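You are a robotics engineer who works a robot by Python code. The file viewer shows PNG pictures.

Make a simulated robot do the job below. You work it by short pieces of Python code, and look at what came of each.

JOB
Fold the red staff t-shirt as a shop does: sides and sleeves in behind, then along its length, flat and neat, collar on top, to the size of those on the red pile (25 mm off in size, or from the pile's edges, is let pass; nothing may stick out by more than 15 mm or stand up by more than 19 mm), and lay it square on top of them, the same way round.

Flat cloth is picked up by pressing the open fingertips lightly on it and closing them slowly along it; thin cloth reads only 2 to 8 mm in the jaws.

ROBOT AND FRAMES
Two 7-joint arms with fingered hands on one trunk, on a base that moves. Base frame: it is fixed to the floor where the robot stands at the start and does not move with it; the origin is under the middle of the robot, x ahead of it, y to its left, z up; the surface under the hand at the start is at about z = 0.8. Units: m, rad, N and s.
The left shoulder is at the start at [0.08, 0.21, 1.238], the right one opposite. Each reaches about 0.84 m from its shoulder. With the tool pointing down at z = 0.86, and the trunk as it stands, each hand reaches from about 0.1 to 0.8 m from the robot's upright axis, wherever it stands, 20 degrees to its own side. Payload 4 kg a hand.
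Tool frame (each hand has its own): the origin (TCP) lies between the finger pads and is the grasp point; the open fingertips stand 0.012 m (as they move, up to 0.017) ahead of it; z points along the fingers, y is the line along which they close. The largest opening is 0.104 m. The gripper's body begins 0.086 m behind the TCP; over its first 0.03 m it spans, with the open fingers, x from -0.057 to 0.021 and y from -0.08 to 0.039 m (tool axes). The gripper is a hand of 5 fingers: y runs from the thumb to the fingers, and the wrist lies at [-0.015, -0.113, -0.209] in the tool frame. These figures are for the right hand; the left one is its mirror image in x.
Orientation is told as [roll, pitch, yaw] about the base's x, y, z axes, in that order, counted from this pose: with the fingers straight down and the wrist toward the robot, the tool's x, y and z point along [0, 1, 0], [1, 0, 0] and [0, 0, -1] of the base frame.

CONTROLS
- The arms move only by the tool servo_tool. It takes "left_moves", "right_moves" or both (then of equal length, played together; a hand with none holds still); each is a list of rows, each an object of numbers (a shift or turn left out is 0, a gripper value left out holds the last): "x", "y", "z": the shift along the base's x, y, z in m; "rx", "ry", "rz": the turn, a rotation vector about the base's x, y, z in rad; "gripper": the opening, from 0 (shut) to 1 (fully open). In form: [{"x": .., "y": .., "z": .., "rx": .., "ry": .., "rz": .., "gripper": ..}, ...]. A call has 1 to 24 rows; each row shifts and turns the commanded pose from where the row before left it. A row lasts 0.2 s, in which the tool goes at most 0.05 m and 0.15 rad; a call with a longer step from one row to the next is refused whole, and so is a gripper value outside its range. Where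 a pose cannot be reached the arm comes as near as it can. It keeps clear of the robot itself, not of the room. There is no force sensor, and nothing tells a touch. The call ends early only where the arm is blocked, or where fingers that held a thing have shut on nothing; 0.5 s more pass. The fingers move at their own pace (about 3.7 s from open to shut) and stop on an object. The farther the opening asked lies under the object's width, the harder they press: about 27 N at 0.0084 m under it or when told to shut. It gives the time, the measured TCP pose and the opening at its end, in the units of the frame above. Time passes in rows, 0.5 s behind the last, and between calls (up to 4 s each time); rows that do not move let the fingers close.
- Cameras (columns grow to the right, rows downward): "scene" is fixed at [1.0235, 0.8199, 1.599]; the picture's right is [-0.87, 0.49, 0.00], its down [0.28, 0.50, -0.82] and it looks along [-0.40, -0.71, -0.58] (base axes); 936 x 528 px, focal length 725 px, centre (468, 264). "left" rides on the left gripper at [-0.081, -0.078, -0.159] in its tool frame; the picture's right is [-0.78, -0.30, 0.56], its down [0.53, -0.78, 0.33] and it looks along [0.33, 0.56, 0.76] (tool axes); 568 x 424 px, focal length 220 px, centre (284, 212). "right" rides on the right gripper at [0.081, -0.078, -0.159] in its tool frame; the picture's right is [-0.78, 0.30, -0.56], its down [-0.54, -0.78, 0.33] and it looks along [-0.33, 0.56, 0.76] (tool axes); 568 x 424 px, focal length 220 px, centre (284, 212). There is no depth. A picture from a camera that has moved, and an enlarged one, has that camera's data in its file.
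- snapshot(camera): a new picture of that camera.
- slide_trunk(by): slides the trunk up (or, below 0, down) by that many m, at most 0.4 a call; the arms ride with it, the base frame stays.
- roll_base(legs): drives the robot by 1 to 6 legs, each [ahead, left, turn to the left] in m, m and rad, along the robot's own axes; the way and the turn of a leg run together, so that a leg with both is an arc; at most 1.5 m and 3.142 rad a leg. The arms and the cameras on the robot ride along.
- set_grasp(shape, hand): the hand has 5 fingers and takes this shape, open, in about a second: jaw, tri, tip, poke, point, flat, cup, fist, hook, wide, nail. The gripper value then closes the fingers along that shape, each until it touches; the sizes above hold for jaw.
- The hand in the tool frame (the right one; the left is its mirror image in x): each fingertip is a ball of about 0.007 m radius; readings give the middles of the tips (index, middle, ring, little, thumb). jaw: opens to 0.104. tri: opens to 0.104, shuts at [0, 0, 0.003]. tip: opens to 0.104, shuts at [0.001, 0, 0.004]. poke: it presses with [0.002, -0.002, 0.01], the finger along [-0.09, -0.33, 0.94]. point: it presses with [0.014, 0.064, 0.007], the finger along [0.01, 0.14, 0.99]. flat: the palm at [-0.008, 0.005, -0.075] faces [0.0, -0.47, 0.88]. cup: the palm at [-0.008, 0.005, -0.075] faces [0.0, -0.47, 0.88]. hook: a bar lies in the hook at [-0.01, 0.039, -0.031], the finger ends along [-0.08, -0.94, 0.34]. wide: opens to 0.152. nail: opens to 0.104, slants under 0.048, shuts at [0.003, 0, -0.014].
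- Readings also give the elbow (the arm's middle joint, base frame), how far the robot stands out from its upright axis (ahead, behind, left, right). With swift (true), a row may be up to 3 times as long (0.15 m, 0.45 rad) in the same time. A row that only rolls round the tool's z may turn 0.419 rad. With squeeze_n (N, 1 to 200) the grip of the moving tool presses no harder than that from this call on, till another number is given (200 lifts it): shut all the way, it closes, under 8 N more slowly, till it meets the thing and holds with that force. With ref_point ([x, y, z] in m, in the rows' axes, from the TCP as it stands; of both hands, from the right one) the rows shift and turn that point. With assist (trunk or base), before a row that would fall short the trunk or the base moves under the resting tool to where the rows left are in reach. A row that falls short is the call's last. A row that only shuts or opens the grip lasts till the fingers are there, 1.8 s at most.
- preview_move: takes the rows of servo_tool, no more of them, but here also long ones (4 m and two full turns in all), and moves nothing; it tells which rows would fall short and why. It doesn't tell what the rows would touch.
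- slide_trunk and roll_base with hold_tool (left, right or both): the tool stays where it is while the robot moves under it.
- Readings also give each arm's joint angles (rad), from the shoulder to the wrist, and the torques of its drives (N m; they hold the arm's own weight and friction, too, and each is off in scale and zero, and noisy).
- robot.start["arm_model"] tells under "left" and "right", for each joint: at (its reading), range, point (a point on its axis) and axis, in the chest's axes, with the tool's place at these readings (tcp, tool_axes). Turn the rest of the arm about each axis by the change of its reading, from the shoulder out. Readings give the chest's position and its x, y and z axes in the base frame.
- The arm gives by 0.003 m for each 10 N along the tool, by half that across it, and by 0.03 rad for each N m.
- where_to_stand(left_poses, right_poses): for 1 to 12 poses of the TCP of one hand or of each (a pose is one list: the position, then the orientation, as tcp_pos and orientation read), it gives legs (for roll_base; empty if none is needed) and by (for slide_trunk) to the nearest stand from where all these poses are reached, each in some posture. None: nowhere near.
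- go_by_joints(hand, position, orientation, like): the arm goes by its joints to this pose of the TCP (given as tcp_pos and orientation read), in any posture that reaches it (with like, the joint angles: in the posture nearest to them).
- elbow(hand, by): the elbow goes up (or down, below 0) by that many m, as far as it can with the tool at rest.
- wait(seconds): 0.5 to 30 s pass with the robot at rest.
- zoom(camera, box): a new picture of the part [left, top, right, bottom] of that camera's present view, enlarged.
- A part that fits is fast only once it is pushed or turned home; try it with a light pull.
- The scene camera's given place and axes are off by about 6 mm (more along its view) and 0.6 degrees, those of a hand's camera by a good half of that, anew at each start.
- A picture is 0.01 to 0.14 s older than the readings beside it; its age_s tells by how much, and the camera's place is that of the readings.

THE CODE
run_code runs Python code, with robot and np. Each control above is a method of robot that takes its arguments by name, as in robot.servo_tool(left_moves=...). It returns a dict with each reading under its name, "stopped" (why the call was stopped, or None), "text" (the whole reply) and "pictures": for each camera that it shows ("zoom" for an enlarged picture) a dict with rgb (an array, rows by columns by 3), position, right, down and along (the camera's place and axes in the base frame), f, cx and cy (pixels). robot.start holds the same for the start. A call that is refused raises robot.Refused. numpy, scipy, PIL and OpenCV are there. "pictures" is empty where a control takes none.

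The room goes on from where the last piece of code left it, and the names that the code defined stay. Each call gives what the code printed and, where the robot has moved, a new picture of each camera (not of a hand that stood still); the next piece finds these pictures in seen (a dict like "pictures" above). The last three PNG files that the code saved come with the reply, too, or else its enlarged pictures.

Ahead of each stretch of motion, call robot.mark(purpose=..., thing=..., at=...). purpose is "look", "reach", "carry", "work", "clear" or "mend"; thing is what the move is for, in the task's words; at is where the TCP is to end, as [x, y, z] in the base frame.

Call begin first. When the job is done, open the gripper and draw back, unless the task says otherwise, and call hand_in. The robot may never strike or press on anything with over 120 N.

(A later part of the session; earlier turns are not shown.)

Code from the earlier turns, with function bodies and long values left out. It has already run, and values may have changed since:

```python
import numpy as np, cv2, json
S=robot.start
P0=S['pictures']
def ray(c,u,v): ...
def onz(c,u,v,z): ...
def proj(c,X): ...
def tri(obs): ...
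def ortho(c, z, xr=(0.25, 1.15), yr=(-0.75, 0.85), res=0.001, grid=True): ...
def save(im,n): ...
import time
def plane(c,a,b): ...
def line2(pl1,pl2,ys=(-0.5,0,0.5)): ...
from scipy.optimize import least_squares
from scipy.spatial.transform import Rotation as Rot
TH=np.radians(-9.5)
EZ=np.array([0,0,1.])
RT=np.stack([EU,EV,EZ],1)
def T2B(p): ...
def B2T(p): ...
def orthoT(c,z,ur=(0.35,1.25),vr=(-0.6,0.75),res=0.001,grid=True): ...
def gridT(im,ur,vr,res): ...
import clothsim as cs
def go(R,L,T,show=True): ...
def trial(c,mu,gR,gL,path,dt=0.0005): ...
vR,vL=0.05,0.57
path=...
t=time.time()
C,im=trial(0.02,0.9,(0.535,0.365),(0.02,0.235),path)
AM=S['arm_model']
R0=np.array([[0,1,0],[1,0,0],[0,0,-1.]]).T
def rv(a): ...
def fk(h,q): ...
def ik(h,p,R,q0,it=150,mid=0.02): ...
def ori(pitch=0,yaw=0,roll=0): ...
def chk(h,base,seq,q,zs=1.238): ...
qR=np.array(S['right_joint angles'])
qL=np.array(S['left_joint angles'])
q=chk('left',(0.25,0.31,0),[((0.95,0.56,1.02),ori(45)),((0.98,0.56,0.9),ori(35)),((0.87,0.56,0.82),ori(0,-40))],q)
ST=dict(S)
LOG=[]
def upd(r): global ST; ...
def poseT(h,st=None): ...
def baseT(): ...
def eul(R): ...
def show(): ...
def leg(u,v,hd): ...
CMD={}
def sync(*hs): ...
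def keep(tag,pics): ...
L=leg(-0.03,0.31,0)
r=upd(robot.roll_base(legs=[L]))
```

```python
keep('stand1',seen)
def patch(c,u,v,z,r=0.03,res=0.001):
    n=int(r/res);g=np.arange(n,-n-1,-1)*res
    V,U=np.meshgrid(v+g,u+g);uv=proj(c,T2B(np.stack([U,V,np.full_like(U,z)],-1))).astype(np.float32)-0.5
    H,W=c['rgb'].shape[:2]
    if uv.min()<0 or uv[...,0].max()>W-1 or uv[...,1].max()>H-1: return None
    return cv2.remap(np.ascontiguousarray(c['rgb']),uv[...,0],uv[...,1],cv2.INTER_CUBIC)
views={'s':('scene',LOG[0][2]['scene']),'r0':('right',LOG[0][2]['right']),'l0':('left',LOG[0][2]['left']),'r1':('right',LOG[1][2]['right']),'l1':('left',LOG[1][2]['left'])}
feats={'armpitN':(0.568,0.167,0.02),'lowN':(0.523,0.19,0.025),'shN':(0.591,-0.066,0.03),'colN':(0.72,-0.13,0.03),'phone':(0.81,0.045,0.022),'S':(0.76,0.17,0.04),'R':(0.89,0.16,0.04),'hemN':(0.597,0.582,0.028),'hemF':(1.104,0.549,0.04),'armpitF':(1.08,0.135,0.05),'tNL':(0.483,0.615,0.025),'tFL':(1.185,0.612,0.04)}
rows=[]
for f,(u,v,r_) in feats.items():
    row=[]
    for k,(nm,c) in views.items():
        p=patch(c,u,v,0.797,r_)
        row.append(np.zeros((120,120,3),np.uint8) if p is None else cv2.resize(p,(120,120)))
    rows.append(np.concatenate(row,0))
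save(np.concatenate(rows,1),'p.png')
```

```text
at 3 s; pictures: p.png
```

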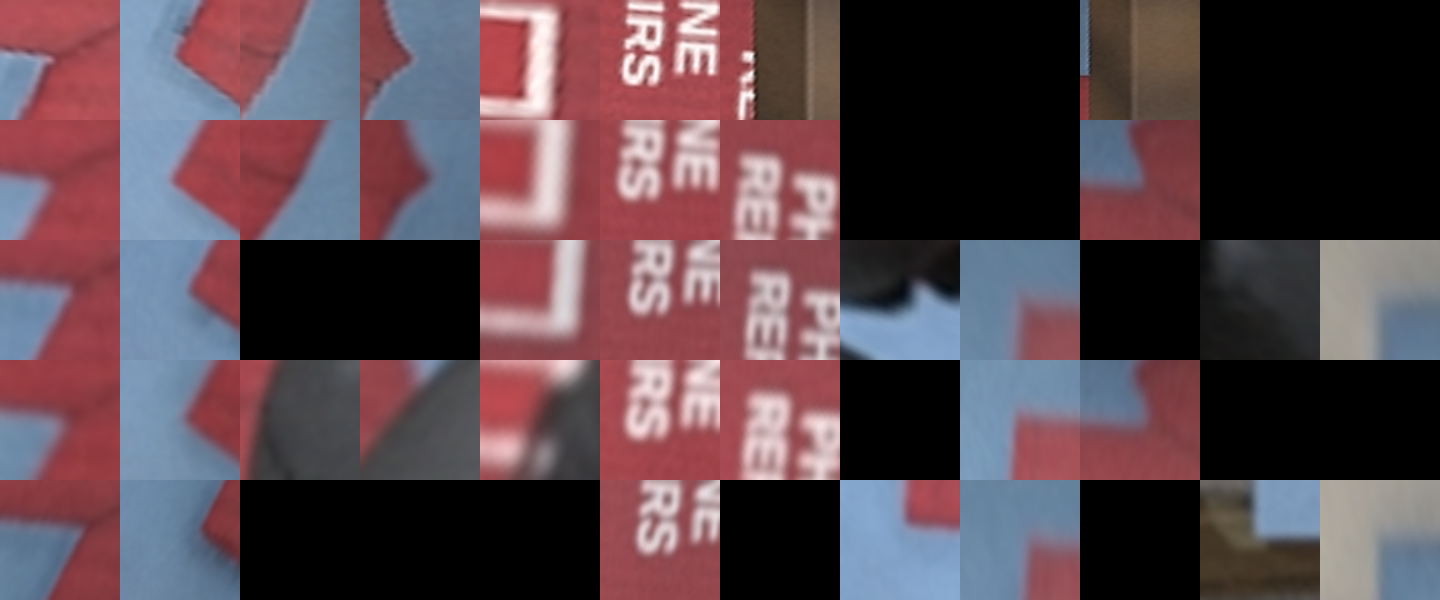

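```python
def gfeat(p):
    p=p.astype(np.float32);g=p[...,2]/(p[...,0]+p[...,2]+1);return cv2.GaussianBlur(g,(0,0),1.5)
def match(ref,c,u,v,z,r):
    # ref: ortho patch of radius r at (u,v); returns (u,v) where it lies in view c
    big=patch(c,u,v,z,r+0.012)
    if big is None: return None
    m=cv2.matchTemplate(gfeat(big),gfeat(ref),cv2.TM_CCOEFF_NORMED);i,j=np.unravel_index(m.argmax(),m.shape)
    if min(i,j)==0 or i==m.shape[0]-1 or j==m.shape[1]-1: return None
    di=0.5*(m[i-1,j]-m[i+1,j])/(m[i-1,j]-2*m[i,j]+m[i+1,j]);dj=0.5*(m[i,j-1]-m[i,j+1])/(m[i,j-1]-2*m[i,j]+m[i,j+1])
    return u-(i+di-(m.shape[0]-1)/2)*0.001,v-(j+dj-(m.shape[1]-1)/2)*0.001,m.max()
use={'armpitN':(0.568,0.167,0.014,['r0','s','l0','r1','l1']),'lowN':(0.523,0.188,0.014,['r0','s','l0','r1','l1']),'colN':(0.722,-0.128,0.02,['r0','s']),'phone':(0.803,0.045,0.018,['r0','s','l0']),'S':(0.765,0.17,0.028,['r0','s','l0','r1','l1']),'R':(0.885,0.16,0.03,['r0','l0','r1']),'hemN':(0.598,0.578,0.012,['l1','r1']),'hemF':(1.104,0.549,0.025,['r1','l0','l1']),'armpitF':(1.075,0.13,0.025,['r0','r1','l0'])}
OBS=[];PT={}
for f,(u,v,r_,ks) in use.items():
    ref=patch(views[ks[0]][1],u,v,0.797,r_);PT[f]=[u,v,0.80]
    for k in ks:
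        m=match(ref,views[k][1],u,v,0.797,r_)
        if m is None: print(f,k,None);continue
        OBS.append((f,k,proj(views[k][1],T2B([m[0],m[1],0.797]))));print(f,k,np.round(m,4))
CAL={n:np.zeros(6) for n in ('scene','left','right')}
def fix(nm,c,x=None):
    x=CAL[nm] if x is None else x
    A=np.stack([c['right'],c['down'],c['along']],1);U_,_,V_=np.linalg.svd(A);A=U_@V_
    B=A@rv(x[3:]);d=dict(c);d['position']=c['position']+A@x[:3];d['right'],d['down'],d['along']=B.T;return d
def BA(zprior=None):
    names=list(PT);cams=['scene','left','right']
    def res(x):
        cal={n:x[6*i:6*i+6] for i,n in enumerate(cams)};z=x[18];P={n:x[19+3*i:22+3*i] for i,n in enumerate(names)};o=[]
        fc={k:fix(nm,c,cal[nm]) for k,(nm,c) in views.items()}
        for f,k,px in OBS: o+=list((proj(fc[k],T2B(P[f]))-px)/0.35)
        for n in cams:
            s=1 if n=='scene' else 0.55
            o+=list(cal[n][:3]/(0.005*s))+list(cal[n][3:]/(0.007*s))
        for n in names:
            if n in use: o.append((P[n][2]-z)/(0.003 if n=='lowN' else 0.0007))
        if zprior: o.append((z-zprior)/0.0005)
        return np.array(o)
    x0=np.r_[np.zeros(18),0.8,np.concatenate([PT[n] for n in names])]
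    s=least_squares(res,x0,x_scale=0.01,loss='soft_l1');cov=np.linalg.inv(s.jac.T@s.jac)
    for i,n in enumerate(cams): CAL[n]=s.x[6*i:6*i+6];print(n,np.round(CAL[n],4))
    print('z',s.x[18],np.sqrt(cov[18,18]),'rms',np.sqrt(np.mean(s.fun[:2*len(OBS)]**2))*0.35)
    for i,n in enumerate(names): PT[n]=s.x[19+3*i:22+3*i];print(n,np.round(PT[n],4))
BA()
```

```text
armpitN r0 [0.5681 0.1671 0.9997]
armpitN s [0.5692 0.1687 0.9937]
armpitN l0 [0.5727 0.1602 0.9967]
armpitN r1 [0.5691 0.162  0.9985]
armpitN l1 [0.5723 0.157  0.9922]
lowN r0 [0.5231 0.1879 0.9994]
lowN s [0.5256 0.1872 0.9956]
lowN l0 [0.5278 0.1809 0.9977]
lowN r1 [0.5237 0.1825 0.9964]
lowN l1 [0.5273 0.1766 0.9924]
colN r0 [ 0.722  -0.1279  0.9999]
colN s [ 0.7222 -0.1181  0.9946]
phone r0 [0.803  0.045  0.9999]
phone s [0.7974 0.0487 0.9264]
phone l0 [0.8067 0.0389 0.986 ]
S r0 [0.7649 0.1699 0.9989]
S s [0.7599 0.1688 0.9335]
S l0 [0.7684 0.1631 0.9922]
S r1 [0.7657 0.1643 0.9939]
S l1 None
R r0 [0.885  0.1599 0.999 ]
R l0 [0.8877 0.1534 0.9905]
R r1 [0.8858 0.1543 0.9924]
hemN l1 [0.5981 0.578  0.9999]
hemN r1 None
hemF r1 [1.104 0.549 1.   ]
hemF l0 [1.1003 0.5456 0.9915]
hemF l1 [1.0998 0.5401 0.9977]
armpitF r0 [1.075 0.13  1.   ]
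armpitF r1 [1.076  0.126  0.9974]
armpitF l0 [1.0751 0.1262 0.9983]
scene [-0.0013 -0.0018 -0.0032  0.0069  0.0013  0.0007]
left [-0.0006  0.0013 -0.001   0.0006  0.001   0.    ]
right [ 0.0004 -0.      0.0047 -0.0013  0.0013 -0.0036]
z 0.8039369419338414 0.0028355402135708556 rms 0.1334611710396151
armpitN [0.5669 0.1613 0.8033]
lowN [0.5226 0.1811 0.8037]
colN [ 0.7192 -0.1278  0.8037]
phone [0.7958 0.0418 0.8043]
S [0.7584 0.1636 0.8045]
R [0.8762 0.1541 0.804 ]
hemN [0.5918 0.5763 0.8039]
hemF [1.0858 0.5391 0.804 ]
armpitF [1.0619 0.1265 0.8037]
at 3 s; pictures: none, as the robot has not moved
```

```python
ZC=0.804
def toChest(p,R):
    c=np.array(ST['chest position']);A=np.array(ST['chest axes']).T
    return A.T@(T2B(p)-c),A.T@RT@R
def fromChest(p):
    c=np.array(ST['chest position']);A=np.array(ST['chest axes']).T
    return B2T(p@A.T+c)
print('fk check',fromChest(fk('right',ST['right_joint angles'])[0]),poseT('right')[0])
qR=np.array(ST['right_joint angles'])
for q0 in ([0.5,0.2,-0.5,1.5,0,-0.5,0],[0.2,0.0,0,1.5,0,0.5,0],[1.0,0.5,-1.0,1.8,1.0,-0.8,-0.5],[0.9,0.3,-1.2,1.5,-0.8,0.8,0.8]):
    q,e,pts=ik('right',*toChest((0.40,0.055,0.86),ori(55)),q0)
    print('err',round(e,4),np.round(q,2),'elb',np.round(fromChest(pts[3]),2))
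    print(np.round([fromChest(fk('right',qR+(q-qR)*t)[0]) for t in np.linspace(0,1,6)],2).tolist())
    q2,e,pts=ik('right',*toChest((0.467,0.055,0.80),ori(60)),q,it=30,mid=0);print('  grasp',round(e,4),np.round(q2,2))
v2={k:fix(nm,c) for k,(nm,c) in views.items()}
print('tip',[B2T(tri(o)[0]).round(4) for o in ([(v2['r0'],247/2,541/2),(v2['l0'],990/2,364/2)],)])
zz=robot.zoom(camera='right',box=[190,220,310,310])['pictures']['zoom'];save(zz['rgb'],'z1.png');zr=fix('right',zz)
im=np.concatenate([orthoT(v2[k],ZC,ur=(0.40,0.62),vr=(-0.1,0.24),res=0.0005) for k in ('r0','l0')],1)
im2=np.concatenate([orthoT(v2[k],ZC,ur=(0.40,0.62),vr=(-0.1,0.24),res=0.0005) for k in ('r1','s')],1)
save(np.concatenate([im,im2],0),'o.png')
```

```text
fk check [0.4438687  0.17993374 1.11170754] [0.44638848 0.18136263 1.1111    ]
err 0.0 [ 1.02 -0.51 -0.24  1.66  1.87 -0.87 -2.14] elb [-0.04  0.24  0.99]
[[0.44, 0.18, 1.11], [0.54, 0.09, 1.12], [0.56, 0.04, 1.05], [0.51, 0.03, 0.94], [0.44, 0.05, 0.87], [0.4, 0.06, 0.86]]
  grasp 0.0 [ 1.2  -0.25 -0.58  1.2   2.23 -0.87 -2.52]
err 0.0 [ 0.08 -0.5   0.19  1.66 -0.52  0.51  0.56] elb [-0.11  0.12  0.98]
[[0.44, 0.18, 1.11], [0.52, 0.06, 1.12], [0.57, -0.01, 1.12], [0.57, -0.02, 1.06], [0.52, 0.0, 0.95], [0.4, 0.06, 0.86]]
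  grasp 0.0 [ 0.18 -0.19  0.1   1.2  -0.42  0.73  0.38]
err 0.0 [ 1.02 -0.51 -0.24  1.66  1.87 -0.87 -2.14] elb [-0.04  0.24  0.99]
[[0.44, 0.18, 1.11], [0.54, 0.09, 1.12], [0.56, 0.04, 1.05], [0.51, 0.03, 0.94], [0.44, 0.05, 0.87], [0.4, 0.06, 0.86]]
  grasp 0.0 [ 1.2  -0.25 -0.58  1.2   2.23 -0.87 -2.52]
err 0.0 [ 0.24 -0.49  0.11  1.66 -0.69  0.56  0.68] elb [-0.1   0.14  0.98]
[[0.44, 0.18, 1.11], [0.52, 0.04, 1.13], [0.56, -0.04, 1.14], [0.57, -0.05, 1.08], [0.51, -0.02, 0.96], [0.4, 0.06, 0.86]]
  grasp 0.0 [ 0.38 -0.19 -0.04  1.2  -0.51  0.75  0.43]
tip [array([0.4495, 0.0597, 0.7658])]
at 3 s; pictures: z1.png, o.png
```

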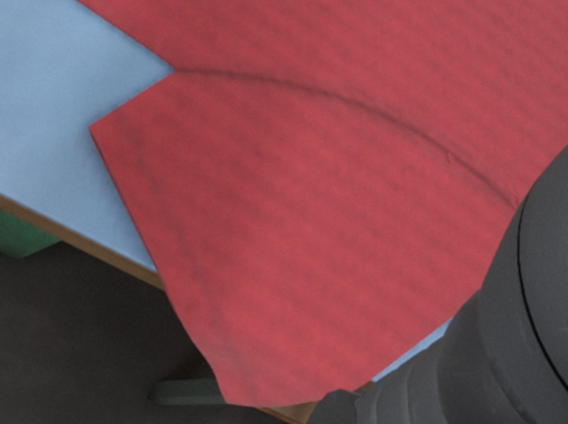

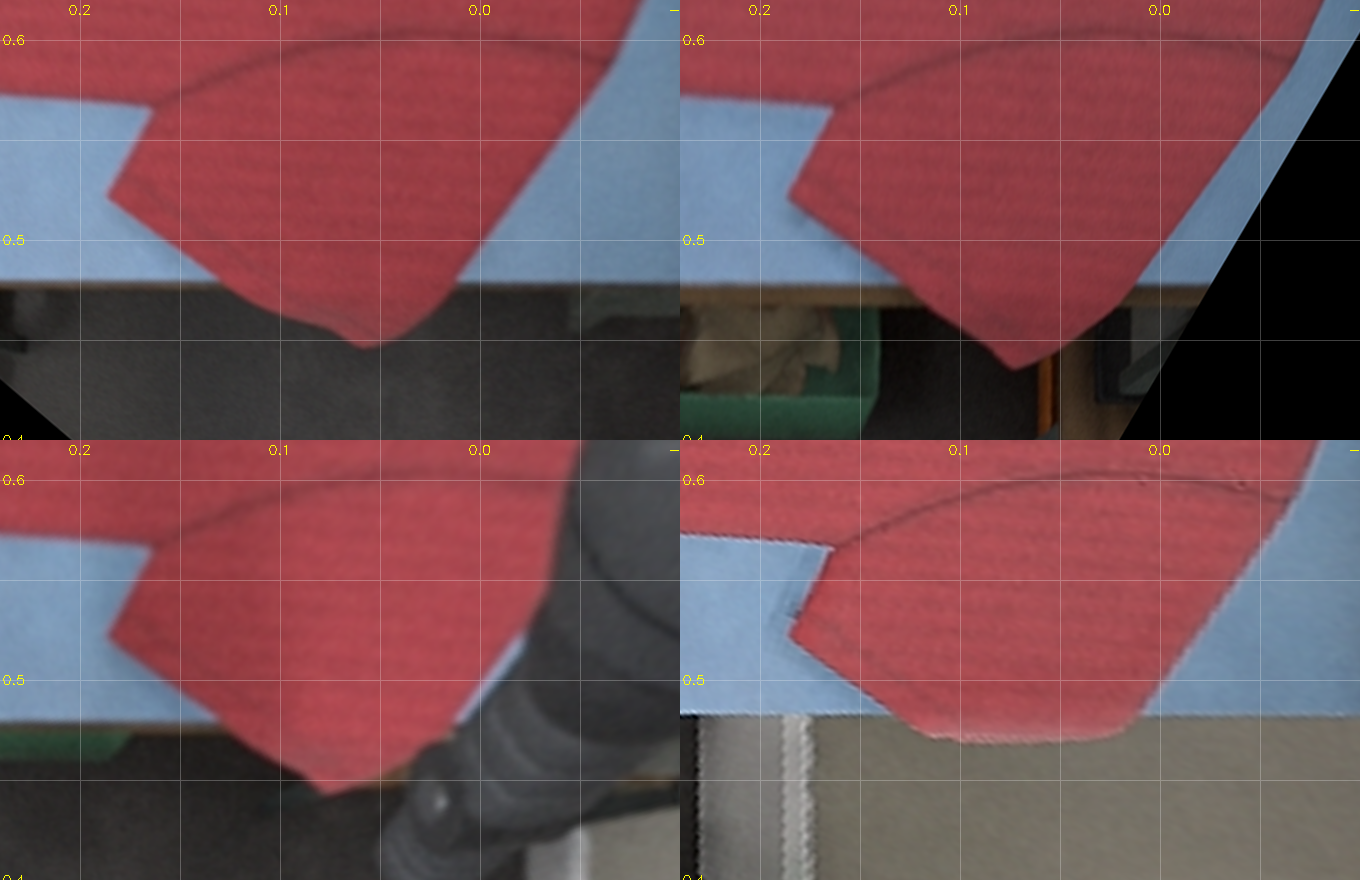

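```python
from scipy.spatial.transform import Slerp
def interp(h,wps,n_each):
    """wps: list of (p,R,w or None); n_each rows per leg -> list of (p,R,w)"""
    p0,Ra=CMD[h];w0=GW[h];out=[]
    for (p,R,w),n in zip(wps,n_each):
        p=p0 if p is None else np.array(p,float);R=Ra if R is None else R;w=w0 if w is None else w
        d=Rot.from_matrix(R@Ra.T).as_rotvec()
        for k in range(1,n+1): out.append((p0+(p-p0)*k/n,rv(d*k/n)@Ra,w0+(w-w0)*k/n))
        p0,Ra,w0=p,R,w
    return out
def smooth(h,seq,passes=1):
    # round the corners of a row sequence, keep its end
    P=np.array([CMD[h][0]]+[s[0] for s in seq])
    for _ in range(passes): P[1:-1]=0.25*P[:-2]+0.5*P[1:-1]+0.25*P[2:]
    return [(P[i+1],s[1],s[2]) for i,s in enumerate(seq)]
def rows(h,seq,start=None):
    p0,Ra=start or CMD[h];o=[];w0=GW[h]
    for p,R,w in seq:
        d=T2B(p-p0);a=T2B(Rot.from_matrix(R@Ra.T).as_rotvec())
        row=dict(x=float(d[0]),y=float(d[1]),z=float(d[2]),rx=float(a[0]),ry=float(a[1]),rz=float(a[2]))
        if abs(w-w0)>1e-6: row['gripper']=float(np.clip(w/0.104,0,1))
        o.append(row);p0,Ra,w0=p,R,w
    return o
GW={'left':0.104,'right':0.104}
def play(left=None,right=None,preview=False,**kw):
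    seqs={h:s for h,s in (('left',left),('right',right)) if s}
    n=max(len(s) for s in seqs.values())
    for h in seqs: seqs[h]=list(seqs[h])+[seqs[h][-1]]*(n-len(seqs[h]))
    if preview:
        r=robot.preview_move(**{h+'_moves':rows(h,s[:24]) for h,s in seqs.items()});print(r['text']);return r
    for i in range(0,n,24):
        r=upd(robot.servo_tool(**{h+'_moves':rows(h,s[i:i+24]) for h,s in seqs.items()},**kw))
        for h,s in seqs.items():
            e=s[i:i+24][-1];CMD[h]=(e[0],e[1]);GW[h]=e[2]
            p,R=poseT(h);print(h,'err mm',np.round((p-e[0])*1000,1),'deg %.1f'%np.degrees(Rot.from_matrix(R@e[1].T).magnitude()),'w',ST[h+'_grip_width'])
        if r.get('stopped'): print(r['text']);break
    return r
def tips(h):
    p,R=poseT(h);return np.array(ST[h+'_fingertips'])@R.T+p
tgt=((0.385,0.058,0.87),ori(70))
q,e,pts=ik('right',*toChest(*tgt),[0.18,-0.45,0.1,1.6,-0.5,0.7,0.5]);print(e,np.round(q,2),fromChest(pts[3]))
for t in np.linspace(0,1,9):
    P,Rr,_,_=fk('right',qR+(q-qR)*t);print(np.round(fromChest(P),3),np.round(fromChest(P+Rr@[0,-0.06,0.01]),3))
q2,e,pts=ik('right',*toChest((0.459,0.058,0.792),ori(85)),q,it=30,mid=0);print(e,np.round(q2,2))
```

```text
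3.5320567806120513e-16 [ 0.16 -0.46  0.15  1.46 -0.33  0.92  0.36] [-0.10004854  0.12889256  0.97874106]
[0.444 0.18  1.112] [0.384 0.18  1.102]
[0.514 0.097 1.125] [0.46  0.103 1.099]
[0.564 0.041 1.142] [0.517 0.042 1.103]
[0.596 0.013 1.139] [0.558 0.004 1.092]
[0.61  0.004 1.105] [ 0.579 -0.013  1.055]
[0.597 0.007 1.044] [ 0.573 -0.015  0.993]
[0.552 0.016 0.972] [ 0.534 -0.004  0.918]
[0.478 0.033 0.909] [0.464 0.02  0.851]
[0.385 0.058 0.87 ] [0.374 0.058 0.81 ]
2.310282322886475e-16 [ 0.21  0.13  0.13  0.44 -0.3   1.58  0.17]
at 3 s; pictures: none, as the robot has not moved
```

```python
robot.mark(purpose='reach',thing='near sleeve tip and hem corner of the red t-shirt',at=T2B([0.42,0.06,0.788]).tolist())
r=upd(robot.go_by_joints(hand='right',position=T2B(tgt[0]).tolist(),orientation=eul(tgt[1]),like=q.tolist()));sync('right');show()
dg=np.array([np.cos(np.radians(-45)),np.sin(np.radians(-45)),0])
pL=np.array([0.592,0.576,0])+dg*0.037
sl=smooth('left',interp('left',[((0.56,0.548,0.92),ori(0,-35),0.058),((pL[0],pL[1],0.845),ori(0,-45),0.04)],[8,5]))
sr=smooth('right',interp('right',[((0.39,0.06,0.80),ori(78),0.085),((0.42,0.06,0.788),ori(80),0.075)],[8,5]))
r=play(sl,sr,preview=True)
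```

```text
Traceback (most recent call last):
  File "code15", line 3, in <module>
    r=upd(robot.go_by_joints(hand='right',position=T2B(tgt[0]).tolist(),orientation=eul(tgt[1]),like=q.tolist()));sync('right');show()
          ~~~~~~~~~~~~~~~~~~^^^^^^^^^^^^^^^^^^^^^^^^^^^^^^^^^^^^^^^^^^^^^^^^^^^^^^^^^^^^^^^^^^^^^^^^^^^^^^^^^^^^
Refused: it found no way there; nothing moved
at 3 s; pictures: scene
```

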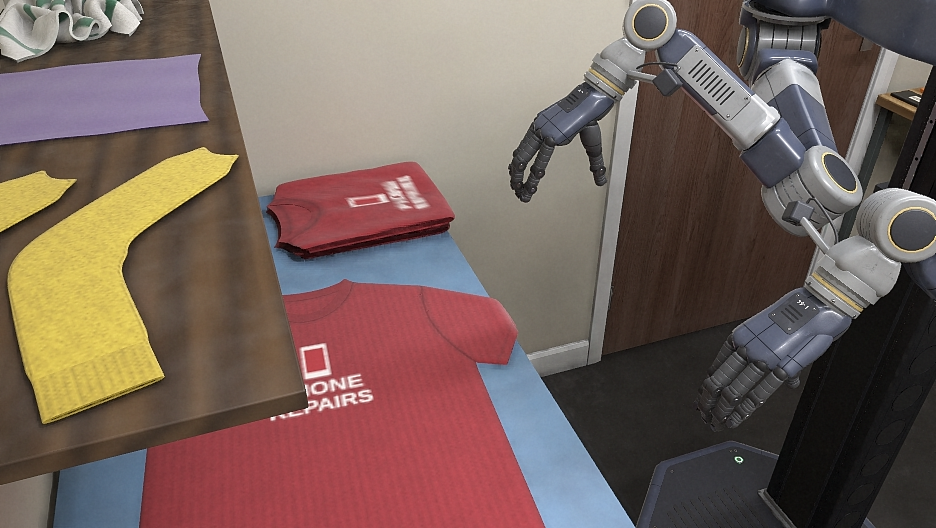

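```python
dg=np.array([np.cos(np.radians(-45)),np.sin(np.radians(-45)),0])
pL=np.array([0.592,0.576,0])+dg*0.037
sl=smooth('left',interp('left',[((0.56,0.548,0.92),ori(0,-35),0.058),((pL[0],pL[1],0.845),ori(0,-45),0.04)],[10,6]))
sr=smooth('right',interp('right',[((0.41,0.07,0.90),ori(60),0.085),((0.42,0.06,0.788),ori(80),0.075)],[10,6]))
r=play(sl,sr,preview=True);print({k:v for k,v in r.items() if k not in('text','pictures')})
# my own estimate of the posture along these rows
q=np.array(ST['right_joint angles'])
for p,R,w in sr:
    q,e,pts=ik('right',*toChest(p,R),q,it=12,mid=0.0);print(round(e,3),np.round(q,2),np.round(fromChest(pts[3]),2))
```

```text
right hand would fall short: row 9, 10, 11, 12, 13, 14, 15, 16 (row 9: joint 3 at its end (1 is at the shoulder); short by 0.014 m and 0.052 rad; another posture of the arm reaches the last pose; with assist the robot looks for a place from which the rows are in reach)
left fingertips at the last pose, as now bent (base frame): [[0.728, 0.388, 0.843], [0.742, 0.397, 0.842], [0.757, 0.406, 0.846], [0.767, 0.417, 0.865], [0.665, 0.487, 0.844]]
right fingertips at the last pose, as now bent (base frame): [[0.437, -0.008, 0.845], [0.435, -0.025, 0.846], [0.429, -0.041, 0.846], [0.407, -0.053, 0.848], [0.415, -0.011, 0.73]]
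{'stopped': None, 'right hand would fall short': 'row 9, 10, 11, 12, 13, 14, 15, 16 (row 9: joint 3 at its end (1 is at the shoulder); short by 0.014 m and 0.052 rad; another posture of the arm reaches the last pose; with assist the robot looks for a place from which the rows are in reach)', 'left fingertips at the last pose, as now bent (base frame)': [[0.728, 0.388, 0.843], [0.742, 0.397, 0.842], [0.757, 0.406, 0.846], [0.767, 0.417, 0.865], [0.665, 0.487, 0.844]], 'right fingertips at the last pose, as now bent (base frame)': [[0.437, -0.008, 0.845], [0.435, -0.025, 0.846], [0.429, -0.041, 0.846], [0.407, -0.053, 0.848], [0.415, -0.011, 0.73]]}
0.0 [-1.1   1.18  1.09  2.08 -0.9  -1.6  -0.67] [0.16 0.35 1.12]
0.0 [-1.17  1.06  1.21  2.19 -0.71 -1.5  -0.69] [0.13 0.35 1.09]
0.0 [-1.27  0.92  1.38  2.27 -0.48 -1.38 -0.7 ] [0.1  0.33 1.05]
0.0 [-1.42  0.76  1.62  2.31 -0.21 -1.22 -0.69] [0.06 0.31 1.02]
0.0 [-1.65  0.65  1.94  2.31  0.07 -1.01 -0.73] [0.02 0.29 1.  ]
0.001 [-1.85  0.64  2.26  2.26  0.4  -0.81 -0.93] [-0.02  0.28  1.01]
0.0 [-1.85  0.71  2.45  2.17  0.85 -0.77 -1.35] [-0.02  0.3   1.02]
0.017 [-1.81  0.72  2.55  2.05  1.22 -0.83 -1.69] [-0.01  0.3   1.02]
0.055 [-1.68  0.73  2.55  1.91  1.45 -1.01 -1.95] [0.01 0.31 1.02]
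0.07 [-1.55  0.7   2.55  1.75  1.58 -1.2  -2.11] [0.04 0.31 1.02]
0.065 [-1.45  0.67  2.55  1.61  1.63 -1.31 -2.2 ] [0.06 0.3  1.01]
0.054 [-1.38  0.61  2.55  1.47  1.68 -1.39 -2.29] [0.07 0.29 1.  ]
0.035 [-1.32  0.55  2.55  1.31  1.73 -1.45 -2.38] [0.08 0.27 0.99]
0.006 [-1.26  0.47  2.55  1.14  1.8  -1.51 -2.48] [0.09 0.25 0.98]
0.0 [-1.19  0.38  2.45  0.95  1.87 -1.57 -2.58] [0.09 0.22 0.97]
0.0 [-1.03  0.27  2.22  0.71  1.99 -1.63 -2.7 ] [0.08 0.19 0.95]
at 3 s; pictures: scene
```

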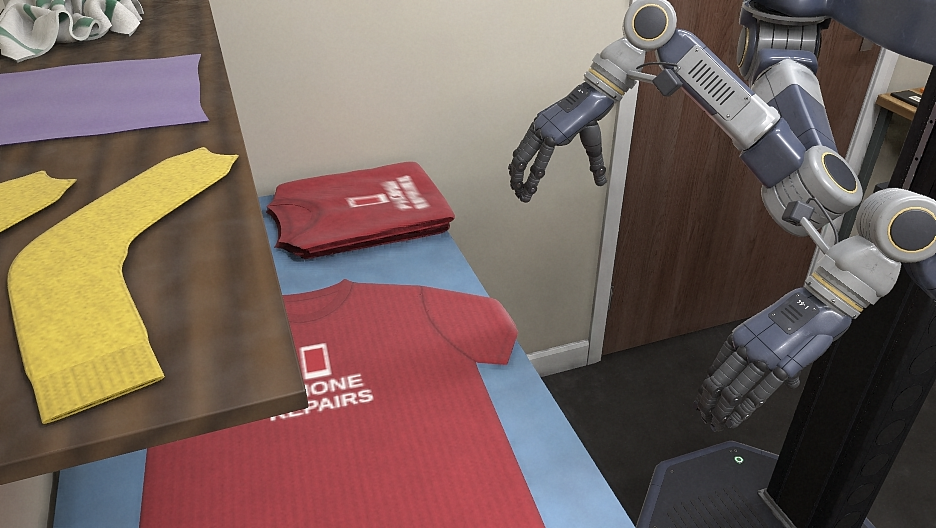

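```python
qR=np.array(ST['right_joint angles']);p0=fk('right',qR)[0]
res=[]
for u in (0.40,0.44,0.48):
  for v in (0.03,0.06):
    for z in (0.88,0.94,1.0):
      for ph in (55,70,80):
        for q0 in ([-0.2,-0.4,0.4,1.6,0,0.5,0],[0.2,-0.4,0.1,1.6,0,0.5,0],[0.5,-0.3,-0.3,1.6,0,0.5,0]):
            pc,Rc=toChest((u,v,z),ori(ph))
            q,e,pts=ik('right',pc,Rc,q0,it=20,mid=0)
            if e>1e-3 or q[5]<0.25 or abs(q[4])>1.3: continue
            Ps=np.array([fk('right',qR+(q-qR)*t)[0] for t in np.linspace(0,1,9)])
            d=pc-p0;t=np.clip((Ps-p0)@d/(d@d),0,1);dev=np.linalg.norm(Ps-p0-t[:,None]*d,axis=1).max()
            res.append((round(dev,3),u,v,z,ph,np.round(q,2).tolist()))
res.sort()
for x in res[:14]: print(x)
```

```text
(np.float64(0.122), 0.48, 0.03, 1.0, 70, [-0.58, -0.34, 0.72, 1.78, -0.13, 0.37, 0.37])
(np.float64(0.133), 0.48, 0.03, 0.88, 55, [-0.64, -0.34, 0.72, 1.58, -0.15, 0.3, 0.37])
(np.float64(0.139), 0.48, 0.03, 1.0, 70, [-0.4, -0.3, 0.61, 1.78, -0.36, 0.39, 0.56])
(np.float64(0.14), 0.48, 0.06, 1.0, 70, [-0.43, -0.32, 0.52, 1.8, -0.06, 0.35, 0.22])
(np.float64(0.145), 0.44, 0.03, 1.0, 70, [-0.44, -0.48, 0.58, 1.86, -0.03, 0.43, 0.3])
(np.float64(0.146), 0.4, 0.03, 0.94, 55, [-0.42, -0.65, 0.52, 1.94, 0.02, 0.25, 0.29])
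(np.float64(0.148), 0.48, 0.06, 0.88, 55, [-0.48, -0.31, 0.52, 1.61, -0.07, 0.28, 0.22])
(np.float64(0.149), 0.48, 0.03, 0.88, 55, [-0.49, -0.3, 0.64, 1.58, -0.4, 0.32, 0.57])
(np.float64(0.15), 0.44, 0.03, 0.88, 55, [-0.49, -0.46, 0.56, 1.66, -0.06, 0.35, 0.3])
(np.float64(0.152), 0.48, 0.03, 1.0, 80, [-0.48, -0.27, 0.65, 1.62, -0.12, 0.66, 0.32])
(np.float64(0.153), 0.48, 0.03, 0.94, 70, [-0.5, -0.3, 0.65, 1.57, -0.13, 0.56, 0.32])
(np.float64(0.156), 0.44, 0.06, 1.0, 70, [-0.33, -0.46, 0.41, 1.89, 0.02, 0.41, 0.17])
(np.float64(0.157), 0.4, 0.03, 0.94, 55, [-0.36, -0.63, 0.5, 1.94, -0.18, 0.26, 0.46])
(np.float64(0.159), 0.44, 0.03, 1.0, 70, [-0.3, -0.44, 0.51, 1.86, -0.24, 0.44, 0.47])
at 3 s; pictures: none, as the robot has not moved
```

```python
tgt=((0.42,0.05,0.90),ori(56))
q,e,pts=ik('right',*toChest(*tgt),[-0.35,-0.5,0.45,1.75,-0.05,0.33,0.25],it=20,mid=0)
Ps=np.array([fromChest(fk('right',qR+(q-qR)*t)[0]) for t in np.linspace(0,1,9)]);print(np.round(q,2),np.round(Ps,2).tolist())
robot.mark(purpose='reach',thing='near sleeve tip and hem corner of the red t-shirt',at=T2B([0.42,0.06,0.788]).tolist())
r=upd(robot.go_by_joints(hand='right',position=T2B(tgt[0]).tolist(),orientation=eul(tgt[1]),like=q.tolist()));sync('right');show()
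sl=smooth('left',interp('left',[((0.56,0.548,0.92),ori(0,-35),0.058),((pL[0],pL[1],0.845),ori(0,-45),0.04)],[7,4]))
sr=smooth('right',interp('right',[((0.405,0.06,0.805),ori(75),0.085),((0.42,0.06,0.788),ori(80),0.075)],[7,4]))
r=play(sl,sr,preview=True)
if 'fall short' not in r['text']:
    r=play(sl,sr);show();print(ST['left_fingertips'],ST['right_fingertips'],ST['left_joint torques'])
```

```text
[-0.33 -0.52  0.4   1.77 -0.04  0.34  0.24] [[0.44, 0.18, 1.11], [0.5, 0.13, 1.11], [0.54, 0.09, 1.11], [0.57, 0.07, 1.1], [0.58, 0.06, 1.08], [0.57, 0.06, 1.03], [0.54, 0.06, 0.99], [0.49, 0.06, 0.94], [0.42, 0.05, 0.9]]
t 7.5 base [-0.03   0.308 -0.355] chest z 1.2381
left [0.3807 0.5332 1.0176] z-axis [-0.002 -0.002 -1.   ] y-axis [ 1.    -0.005 -0.002] w 0.1037 elb [0.12 0.74 1.05] q [1.19, 0.913, -1.276, 2.272, 0.696, -1.702, 0.675]
right [0.4204 0.0502 0.899 ] z-axis [ 0.827 -0.003 -0.562] y-axis [ 0.562 -0.002  0.827] w 0.1037 elb [-0.11  0.05  0.99] q [-0.337, -0.525, 0.398, 1.773, -0.012, 0.34, 0.208]
every row is in reach
left fingertips at the last pose, as now bent (base frame): [[0.728, 0.388, 0.843], [0.743, 0.397, 0.842], [0.757, 0.406, 0.846], [0.767, 0.417, 0.865], [0.665, 0.487, 0.844]]
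right fingertips at the last pose, as now bent (base frame): [[0.438, -0.006, 0.846], [0.436, -0.023, 0.847], [0.429, -0.04, 0.847], [0.408, -0.051, 0.849], [0.416, -0.009, 0.731]]
left err mm [-1.  -1.9  0.5] deg 0.3 w 0.0404
right err mm [ 0.9 -0.   0.6] deg 0.2 w 0.0769
t 10.9 base [-0.03   0.308 -0.355] chest z 1.2379
left [0.6171 0.548  0.8455] z-axis [-0.     0.006 -1.   ] y-axis [ 0.707 -0.707 -0.004] w 0.0404 elb [0.25 0.68 1.08] q [0.618, 1.026, -1.127, 0.791, 1.361, -0.995, -0.86]
right [0.4209 0.06   0.7886] z-axis [ 0.985 -0.    -0.17 ] y-axis [0.17  0.002 0.985] w 0.0769 elb [0.01 0.1  0.94] q [-0.309, -0.089, 0.524, 0.721, -0.178, 1.422, 0.168]
[[-0.0063, 0.027, 0.0042], [0.0105, 0.0271, 0.0038], [0.0272, 0.0275, -0.0007], [0.0424, 0.0302, -0.0123], [0.0006, -0.0274, 0.0036]] [[0.0063, 0.0443, 0.004], [-0.0105, 0.0451, 0.0031], [-0.0268, 0.0454, -0.0001], [-0.0436, 0.0462, -0.0136], [0.0, -0.0446, 0.0035]] [-0.44, 18.7, 5.25, 3.96, 0.81, 0.49, 0.02]
at 11 s; pictures: scene, right, left
```

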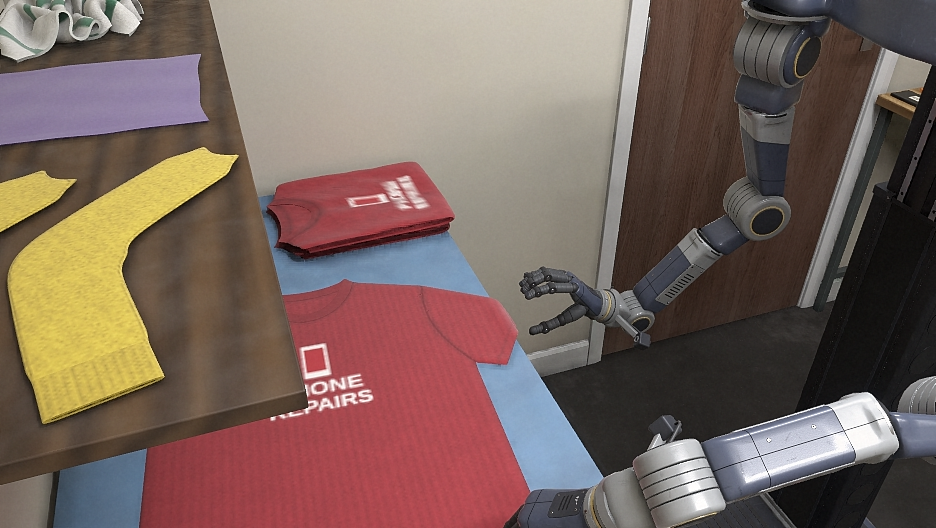

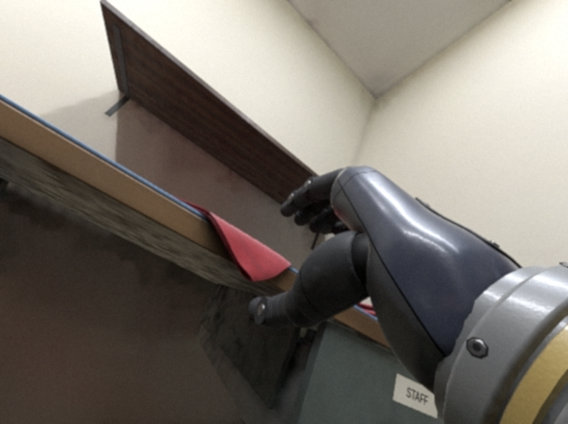

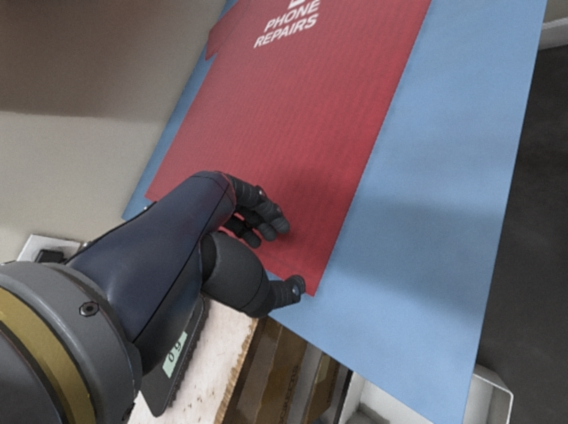

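```python
keep('pre1',seen)
zr=robot.zoom(camera='right',box=[180,180,340,340])['pictures']['zoom']
zl=robot.zoom(camera='left',box=[220,190,380,330])['pictures']['zoom']
def mark(c,pts,col=(0,255,0),im=None):
    im=c['rgb'].copy() if im is None else im
    for p in proj(c,T2B(np.array(pts))): cv2.circle(im,(int(round(p[0])),int(round(p[1]))),2,col,-1)
    return im
cr,cl=fix('right',zr),fix('left',zl)
im=mark(cr,tips('right'));im=mark(cr,[(0.479,v,0.80) for v in np.arange(-0.02,0.16,0.01)],(255,255,0),im);im=mark(cr,[(0.4495,0.0597,0.7658)],(0,255,255),im)
im2=mark(cl,tips('left'));im2=mark(cl,[(0.592,0.576,0.804)],(0,255,255),im2)
save(cv2.resize(np.concatenate([im,im2],1),None,fx=1.6,fy=1.6),'z1.png')
save(orthoT(fix('left',seen['left']),ZC,ur=(0.44,1.2),vr=(0.0,0.7),res=0.001),'o.png')
```

```text
at 11 s; pictures: z1.png, o.png
```

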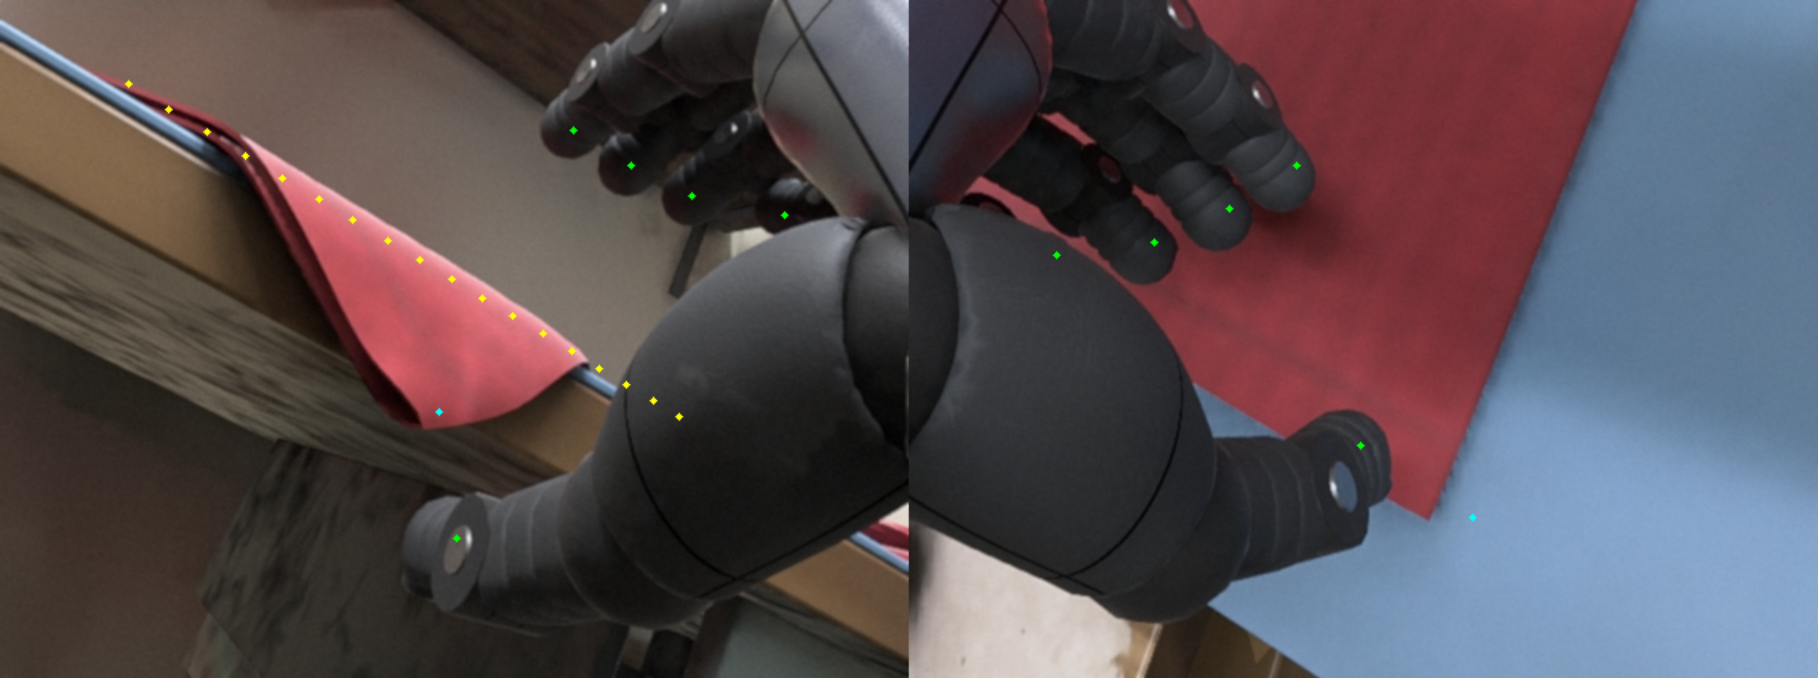

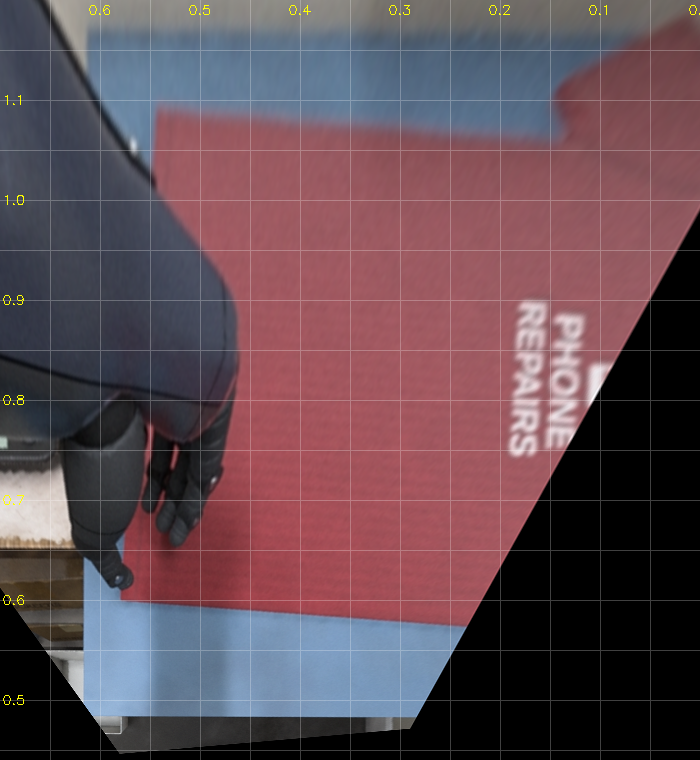

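```python
views['l2']=('left',seen['left']);views['r2']=('right',seen['right']);views['zl']=('left',zl);views['zr']=('right',zr)
FIXED=[]  # known 3D (table frame), view, pixel, sigma px
nomL=np.array([[-0.006,0.0272,0.004],[0.0107,0.0272,0.004],[0.0272,0.0275,-0.0003]]);p,R=poseT('left')
for X,px in zip(nomL@R.T+p,[(1283,180),(1219,220),(1145,253)]): FIXED.append((X,'zl',np.array([px[0]/1.6-568,px[1]/1.6]),2.0))
for X,px in zip(tips('right')[:3],[(570,130),(627,167),(690,198)]): FIXED.append((X,'zr',np.array(px)/1.6,2.0))
OBS=[o for o in OBS if o[0]!='hemN']
use['hemN']=(0.600,0.579,0.014,['l2','l1','r1']);use['tNL']=(0.484,0.615,0.012,['l1','l2'])
def addobs(f,ref,ks,u,v,r_,z=0.803):
    rp=patch(views[ref][1],u,v,z,r_)
    for k in ks:
        m=match(rp,views[k][1],u,v,z,r_);print(f,k,m)
        if m and m[2]>0.9: OBS.append((f,k,proj(views[k][1],T2B([m[0],m[1],z]))))
OBS.append(('hemN','zl',np.array([1430/1.6-568,519/1.6])))
OBS.append(('hemN','l1',np.array([294.0,193.5])));OBS.append(('hemN','r1',np.array([23.0,95.0])))
# logo and far corner in the new left view
for f in ('S','R','hemF','armpitF'):
    u,v,r_,ks=use[f];rp=patch(views[ks[0]][1],u,v,0.797,r_);X=PT[f]
    m=match(rp,views['l2'][1],X[0],X[1],X[2],r_);print(f,m)
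    if m and m[2]>0.9: OBS.append((f,'l2',proj(views['l2'][1],T2B([m[0],m[1],X[2]]))))
PT['tip']=[0.45,0.06,0.766]
OBS+= [('tip','r0',np.array([247/2,541/2])),('tip','l0',np.array([990/2,364/2])),('tip','zr',np.array([422/1.6,429/1.6]))]
SIG={('tip','r0'):1.5,('tip','l0'):1.0,('tip','zr'):2,('hemN','zl'):1.5,('hemN','l1'):0.8,('hemN','r1'):1.0}
def BA(zprior=None):
    names=list(PT);cams=['scene','left','right']
    def res(x):
        cal={n:x[6*i:6*i+6] for i,n in enumerate(cams)};z=x[18];P={n:x[19+3*i:22+3*i] for i,n in enumerate(names)};o=[]
        fc={k:fix(nm,c,cal[nm]) for k,(nm,c) in views.items()}
        for f,k,px in OBS: o+=list((proj(fc[k],T2B(P[f]))-px)/SIG.get((f,k),0.35))
        for X,k,px,sg in FIXED: o+=list((proj(fc[k],T2B(X))-px)/sg)
        for n in cams:
            s=1 if n=='scene' else 0.55
            o+=list(cal[n][:3]/(0.005*s))+list(cal[n][3:]/(0.007*s))
        for n in names:
            if n in use: o.append((P[n][2]-z)/(0.003 if n=='lowN' else 0.0007))
        if zprior: o.append((z-zprior)/0.0005)
        return np.array(o)
    x0=np.r_[np.concatenate([CAL[n] for n in cams]),0.803,np.concatenate([PT[n] for n in names])]
    s=least_squares(res,x0,x_scale=0.01,loss='soft_l1');cov=np.linalg.inv(s.jac.T@s.jac)
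    for i,n in enumerate(cams): CAL[n]=s.x[6*i:6*i+6];print(n,np.round(CAL[n],4))
    print('z',s.x[18],np.sqrt(cov[18,18]),'rms',np.sqrt(np.mean(s.fun**2)))
    for i,n in enumerate(names): PT[n]=s.x[19+3*i:22+3*i];print(n,np.round(PT[n],4))
    print([(o[0],o[1],np.round(s.fun[2*i:2*i+2],1).tolist()) for i,o in enumerate(OBS) if abs(s.fun[2*i:2*i+2]).max()>1.5])
BA()
```

```text
S None
R (np.float64(0.8771815770804067), np.float64(0.15444439790214337), np.float32(0.9742761))
hemF (np.float64(1.0896572449349462), np.float64(0.5396937441590243), np.float32(0.9983121))
armpitF (np.float64(1.0624276389788678), np.float64(0.13460729243747918), np.float32(0.99337417))
scene [-0.0024 -0.0017 -0.0019  0.0062 -0.0002  0.0004]
left [ 0.0013 -0.0009  0.0012  0.0008 -0.0002 -0.0009]
right [ 0.0012  0.0001  0.008   0.0008  0.0015 -0.0039]
z 0.8027791027698877 0.0012311732500230532 rms 0.6115449932280301
armpitN [0.5695 0.1602 0.8021]
lowN [0.5252 0.1799 0.8025]
colN [ 0.7221 -0.1284  0.8025]
phone [0.7984 0.0411 0.8032]
S [0.7609 0.1627 0.8033]
R [0.8777 0.1532 0.8033]
hemN [0.6002 0.5765 0.8028]
hemF [1.0884 0.5383 0.803 ]
armpitF [1.0686 0.1263 0.8009]
tip [0.4531 0.059  0.7632]
[('armpitF', 'l2', [0.9, -2.2])]
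at 11 s; pictures: none, as the robot has not moved
```

```python
def byThumb(th,R,w): return np.array(th)+R@np.array([0,w/2+0.007,-0.0036])
pL=np.array([0.600,0.5765,0])+dg*0.037
robot.mark(purpose='reach',thing='near sleeve tip and hem corner of the red t-shirt',at=T2B([0.46,0.062,0.82]).tolist())
Rr=ori(80)
sr=interp('right',[(byThumb((0.466,0.062,0.745),Rr,0.075),Rr,0.075),(byThumb((0.467,0.062,0.764),Rr,0.068),Rr,0.068),(byThumb((0.462,0.062,0.782),Rr,0.056),Rr,0.056),(byThumb((0.459,0.062,0.797),Rr,0.044),Rr,0.044)],[4,2,2,2])
sl=interp('left',[((pL[0],pL[1]+0.001,0.825),None,None),((pL[0],pL[1]+0.001,0.8165),None,None)],[5,5])
r=play(sl,sr);print(tips('left').round(4),tips('right').round(4),ST['left_joint torques'],sep='\n')
zr=robot.zoom(camera='right',box=[180,180,340,340])['pictures']['zoom']
zl=robot.zoom(camera='left',box=[220,190,380,330])['pictures']['zoom']
save(cv2.resize(np.concatenate([zr['rgb'],zl['rgb']],1),None,fx=1.5,fy=1.5),'z1.png')
```

```text
left err mm [-0.8 -2.4  0.8] deg 0.3 w 0.0404
right err mm [ 0.5 -0.6  1.2] deg 0.3 w 0.0446
[[0.64   0.5254 0.813 ]
 [0.652  0.5372 0.8134]
 [0.6641 0.5487 0.8179]
 [0.6767 0.5575 0.8296]
 [0.6064 0.5688 0.8138]]
[[0.4708 0.0675 0.8556]
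 [0.4697 0.05   0.8551]
 [0.4658 0.0345 0.8561]
 [0.4549 0.0179 0.8598]
 [0.4589 0.0613 0.7971]]
[-0.73, 19.92, 4.74, 3.58, 0.96, 0.47, -0.06]
at 14 s; pictures: scene, right, left, z1.png
```

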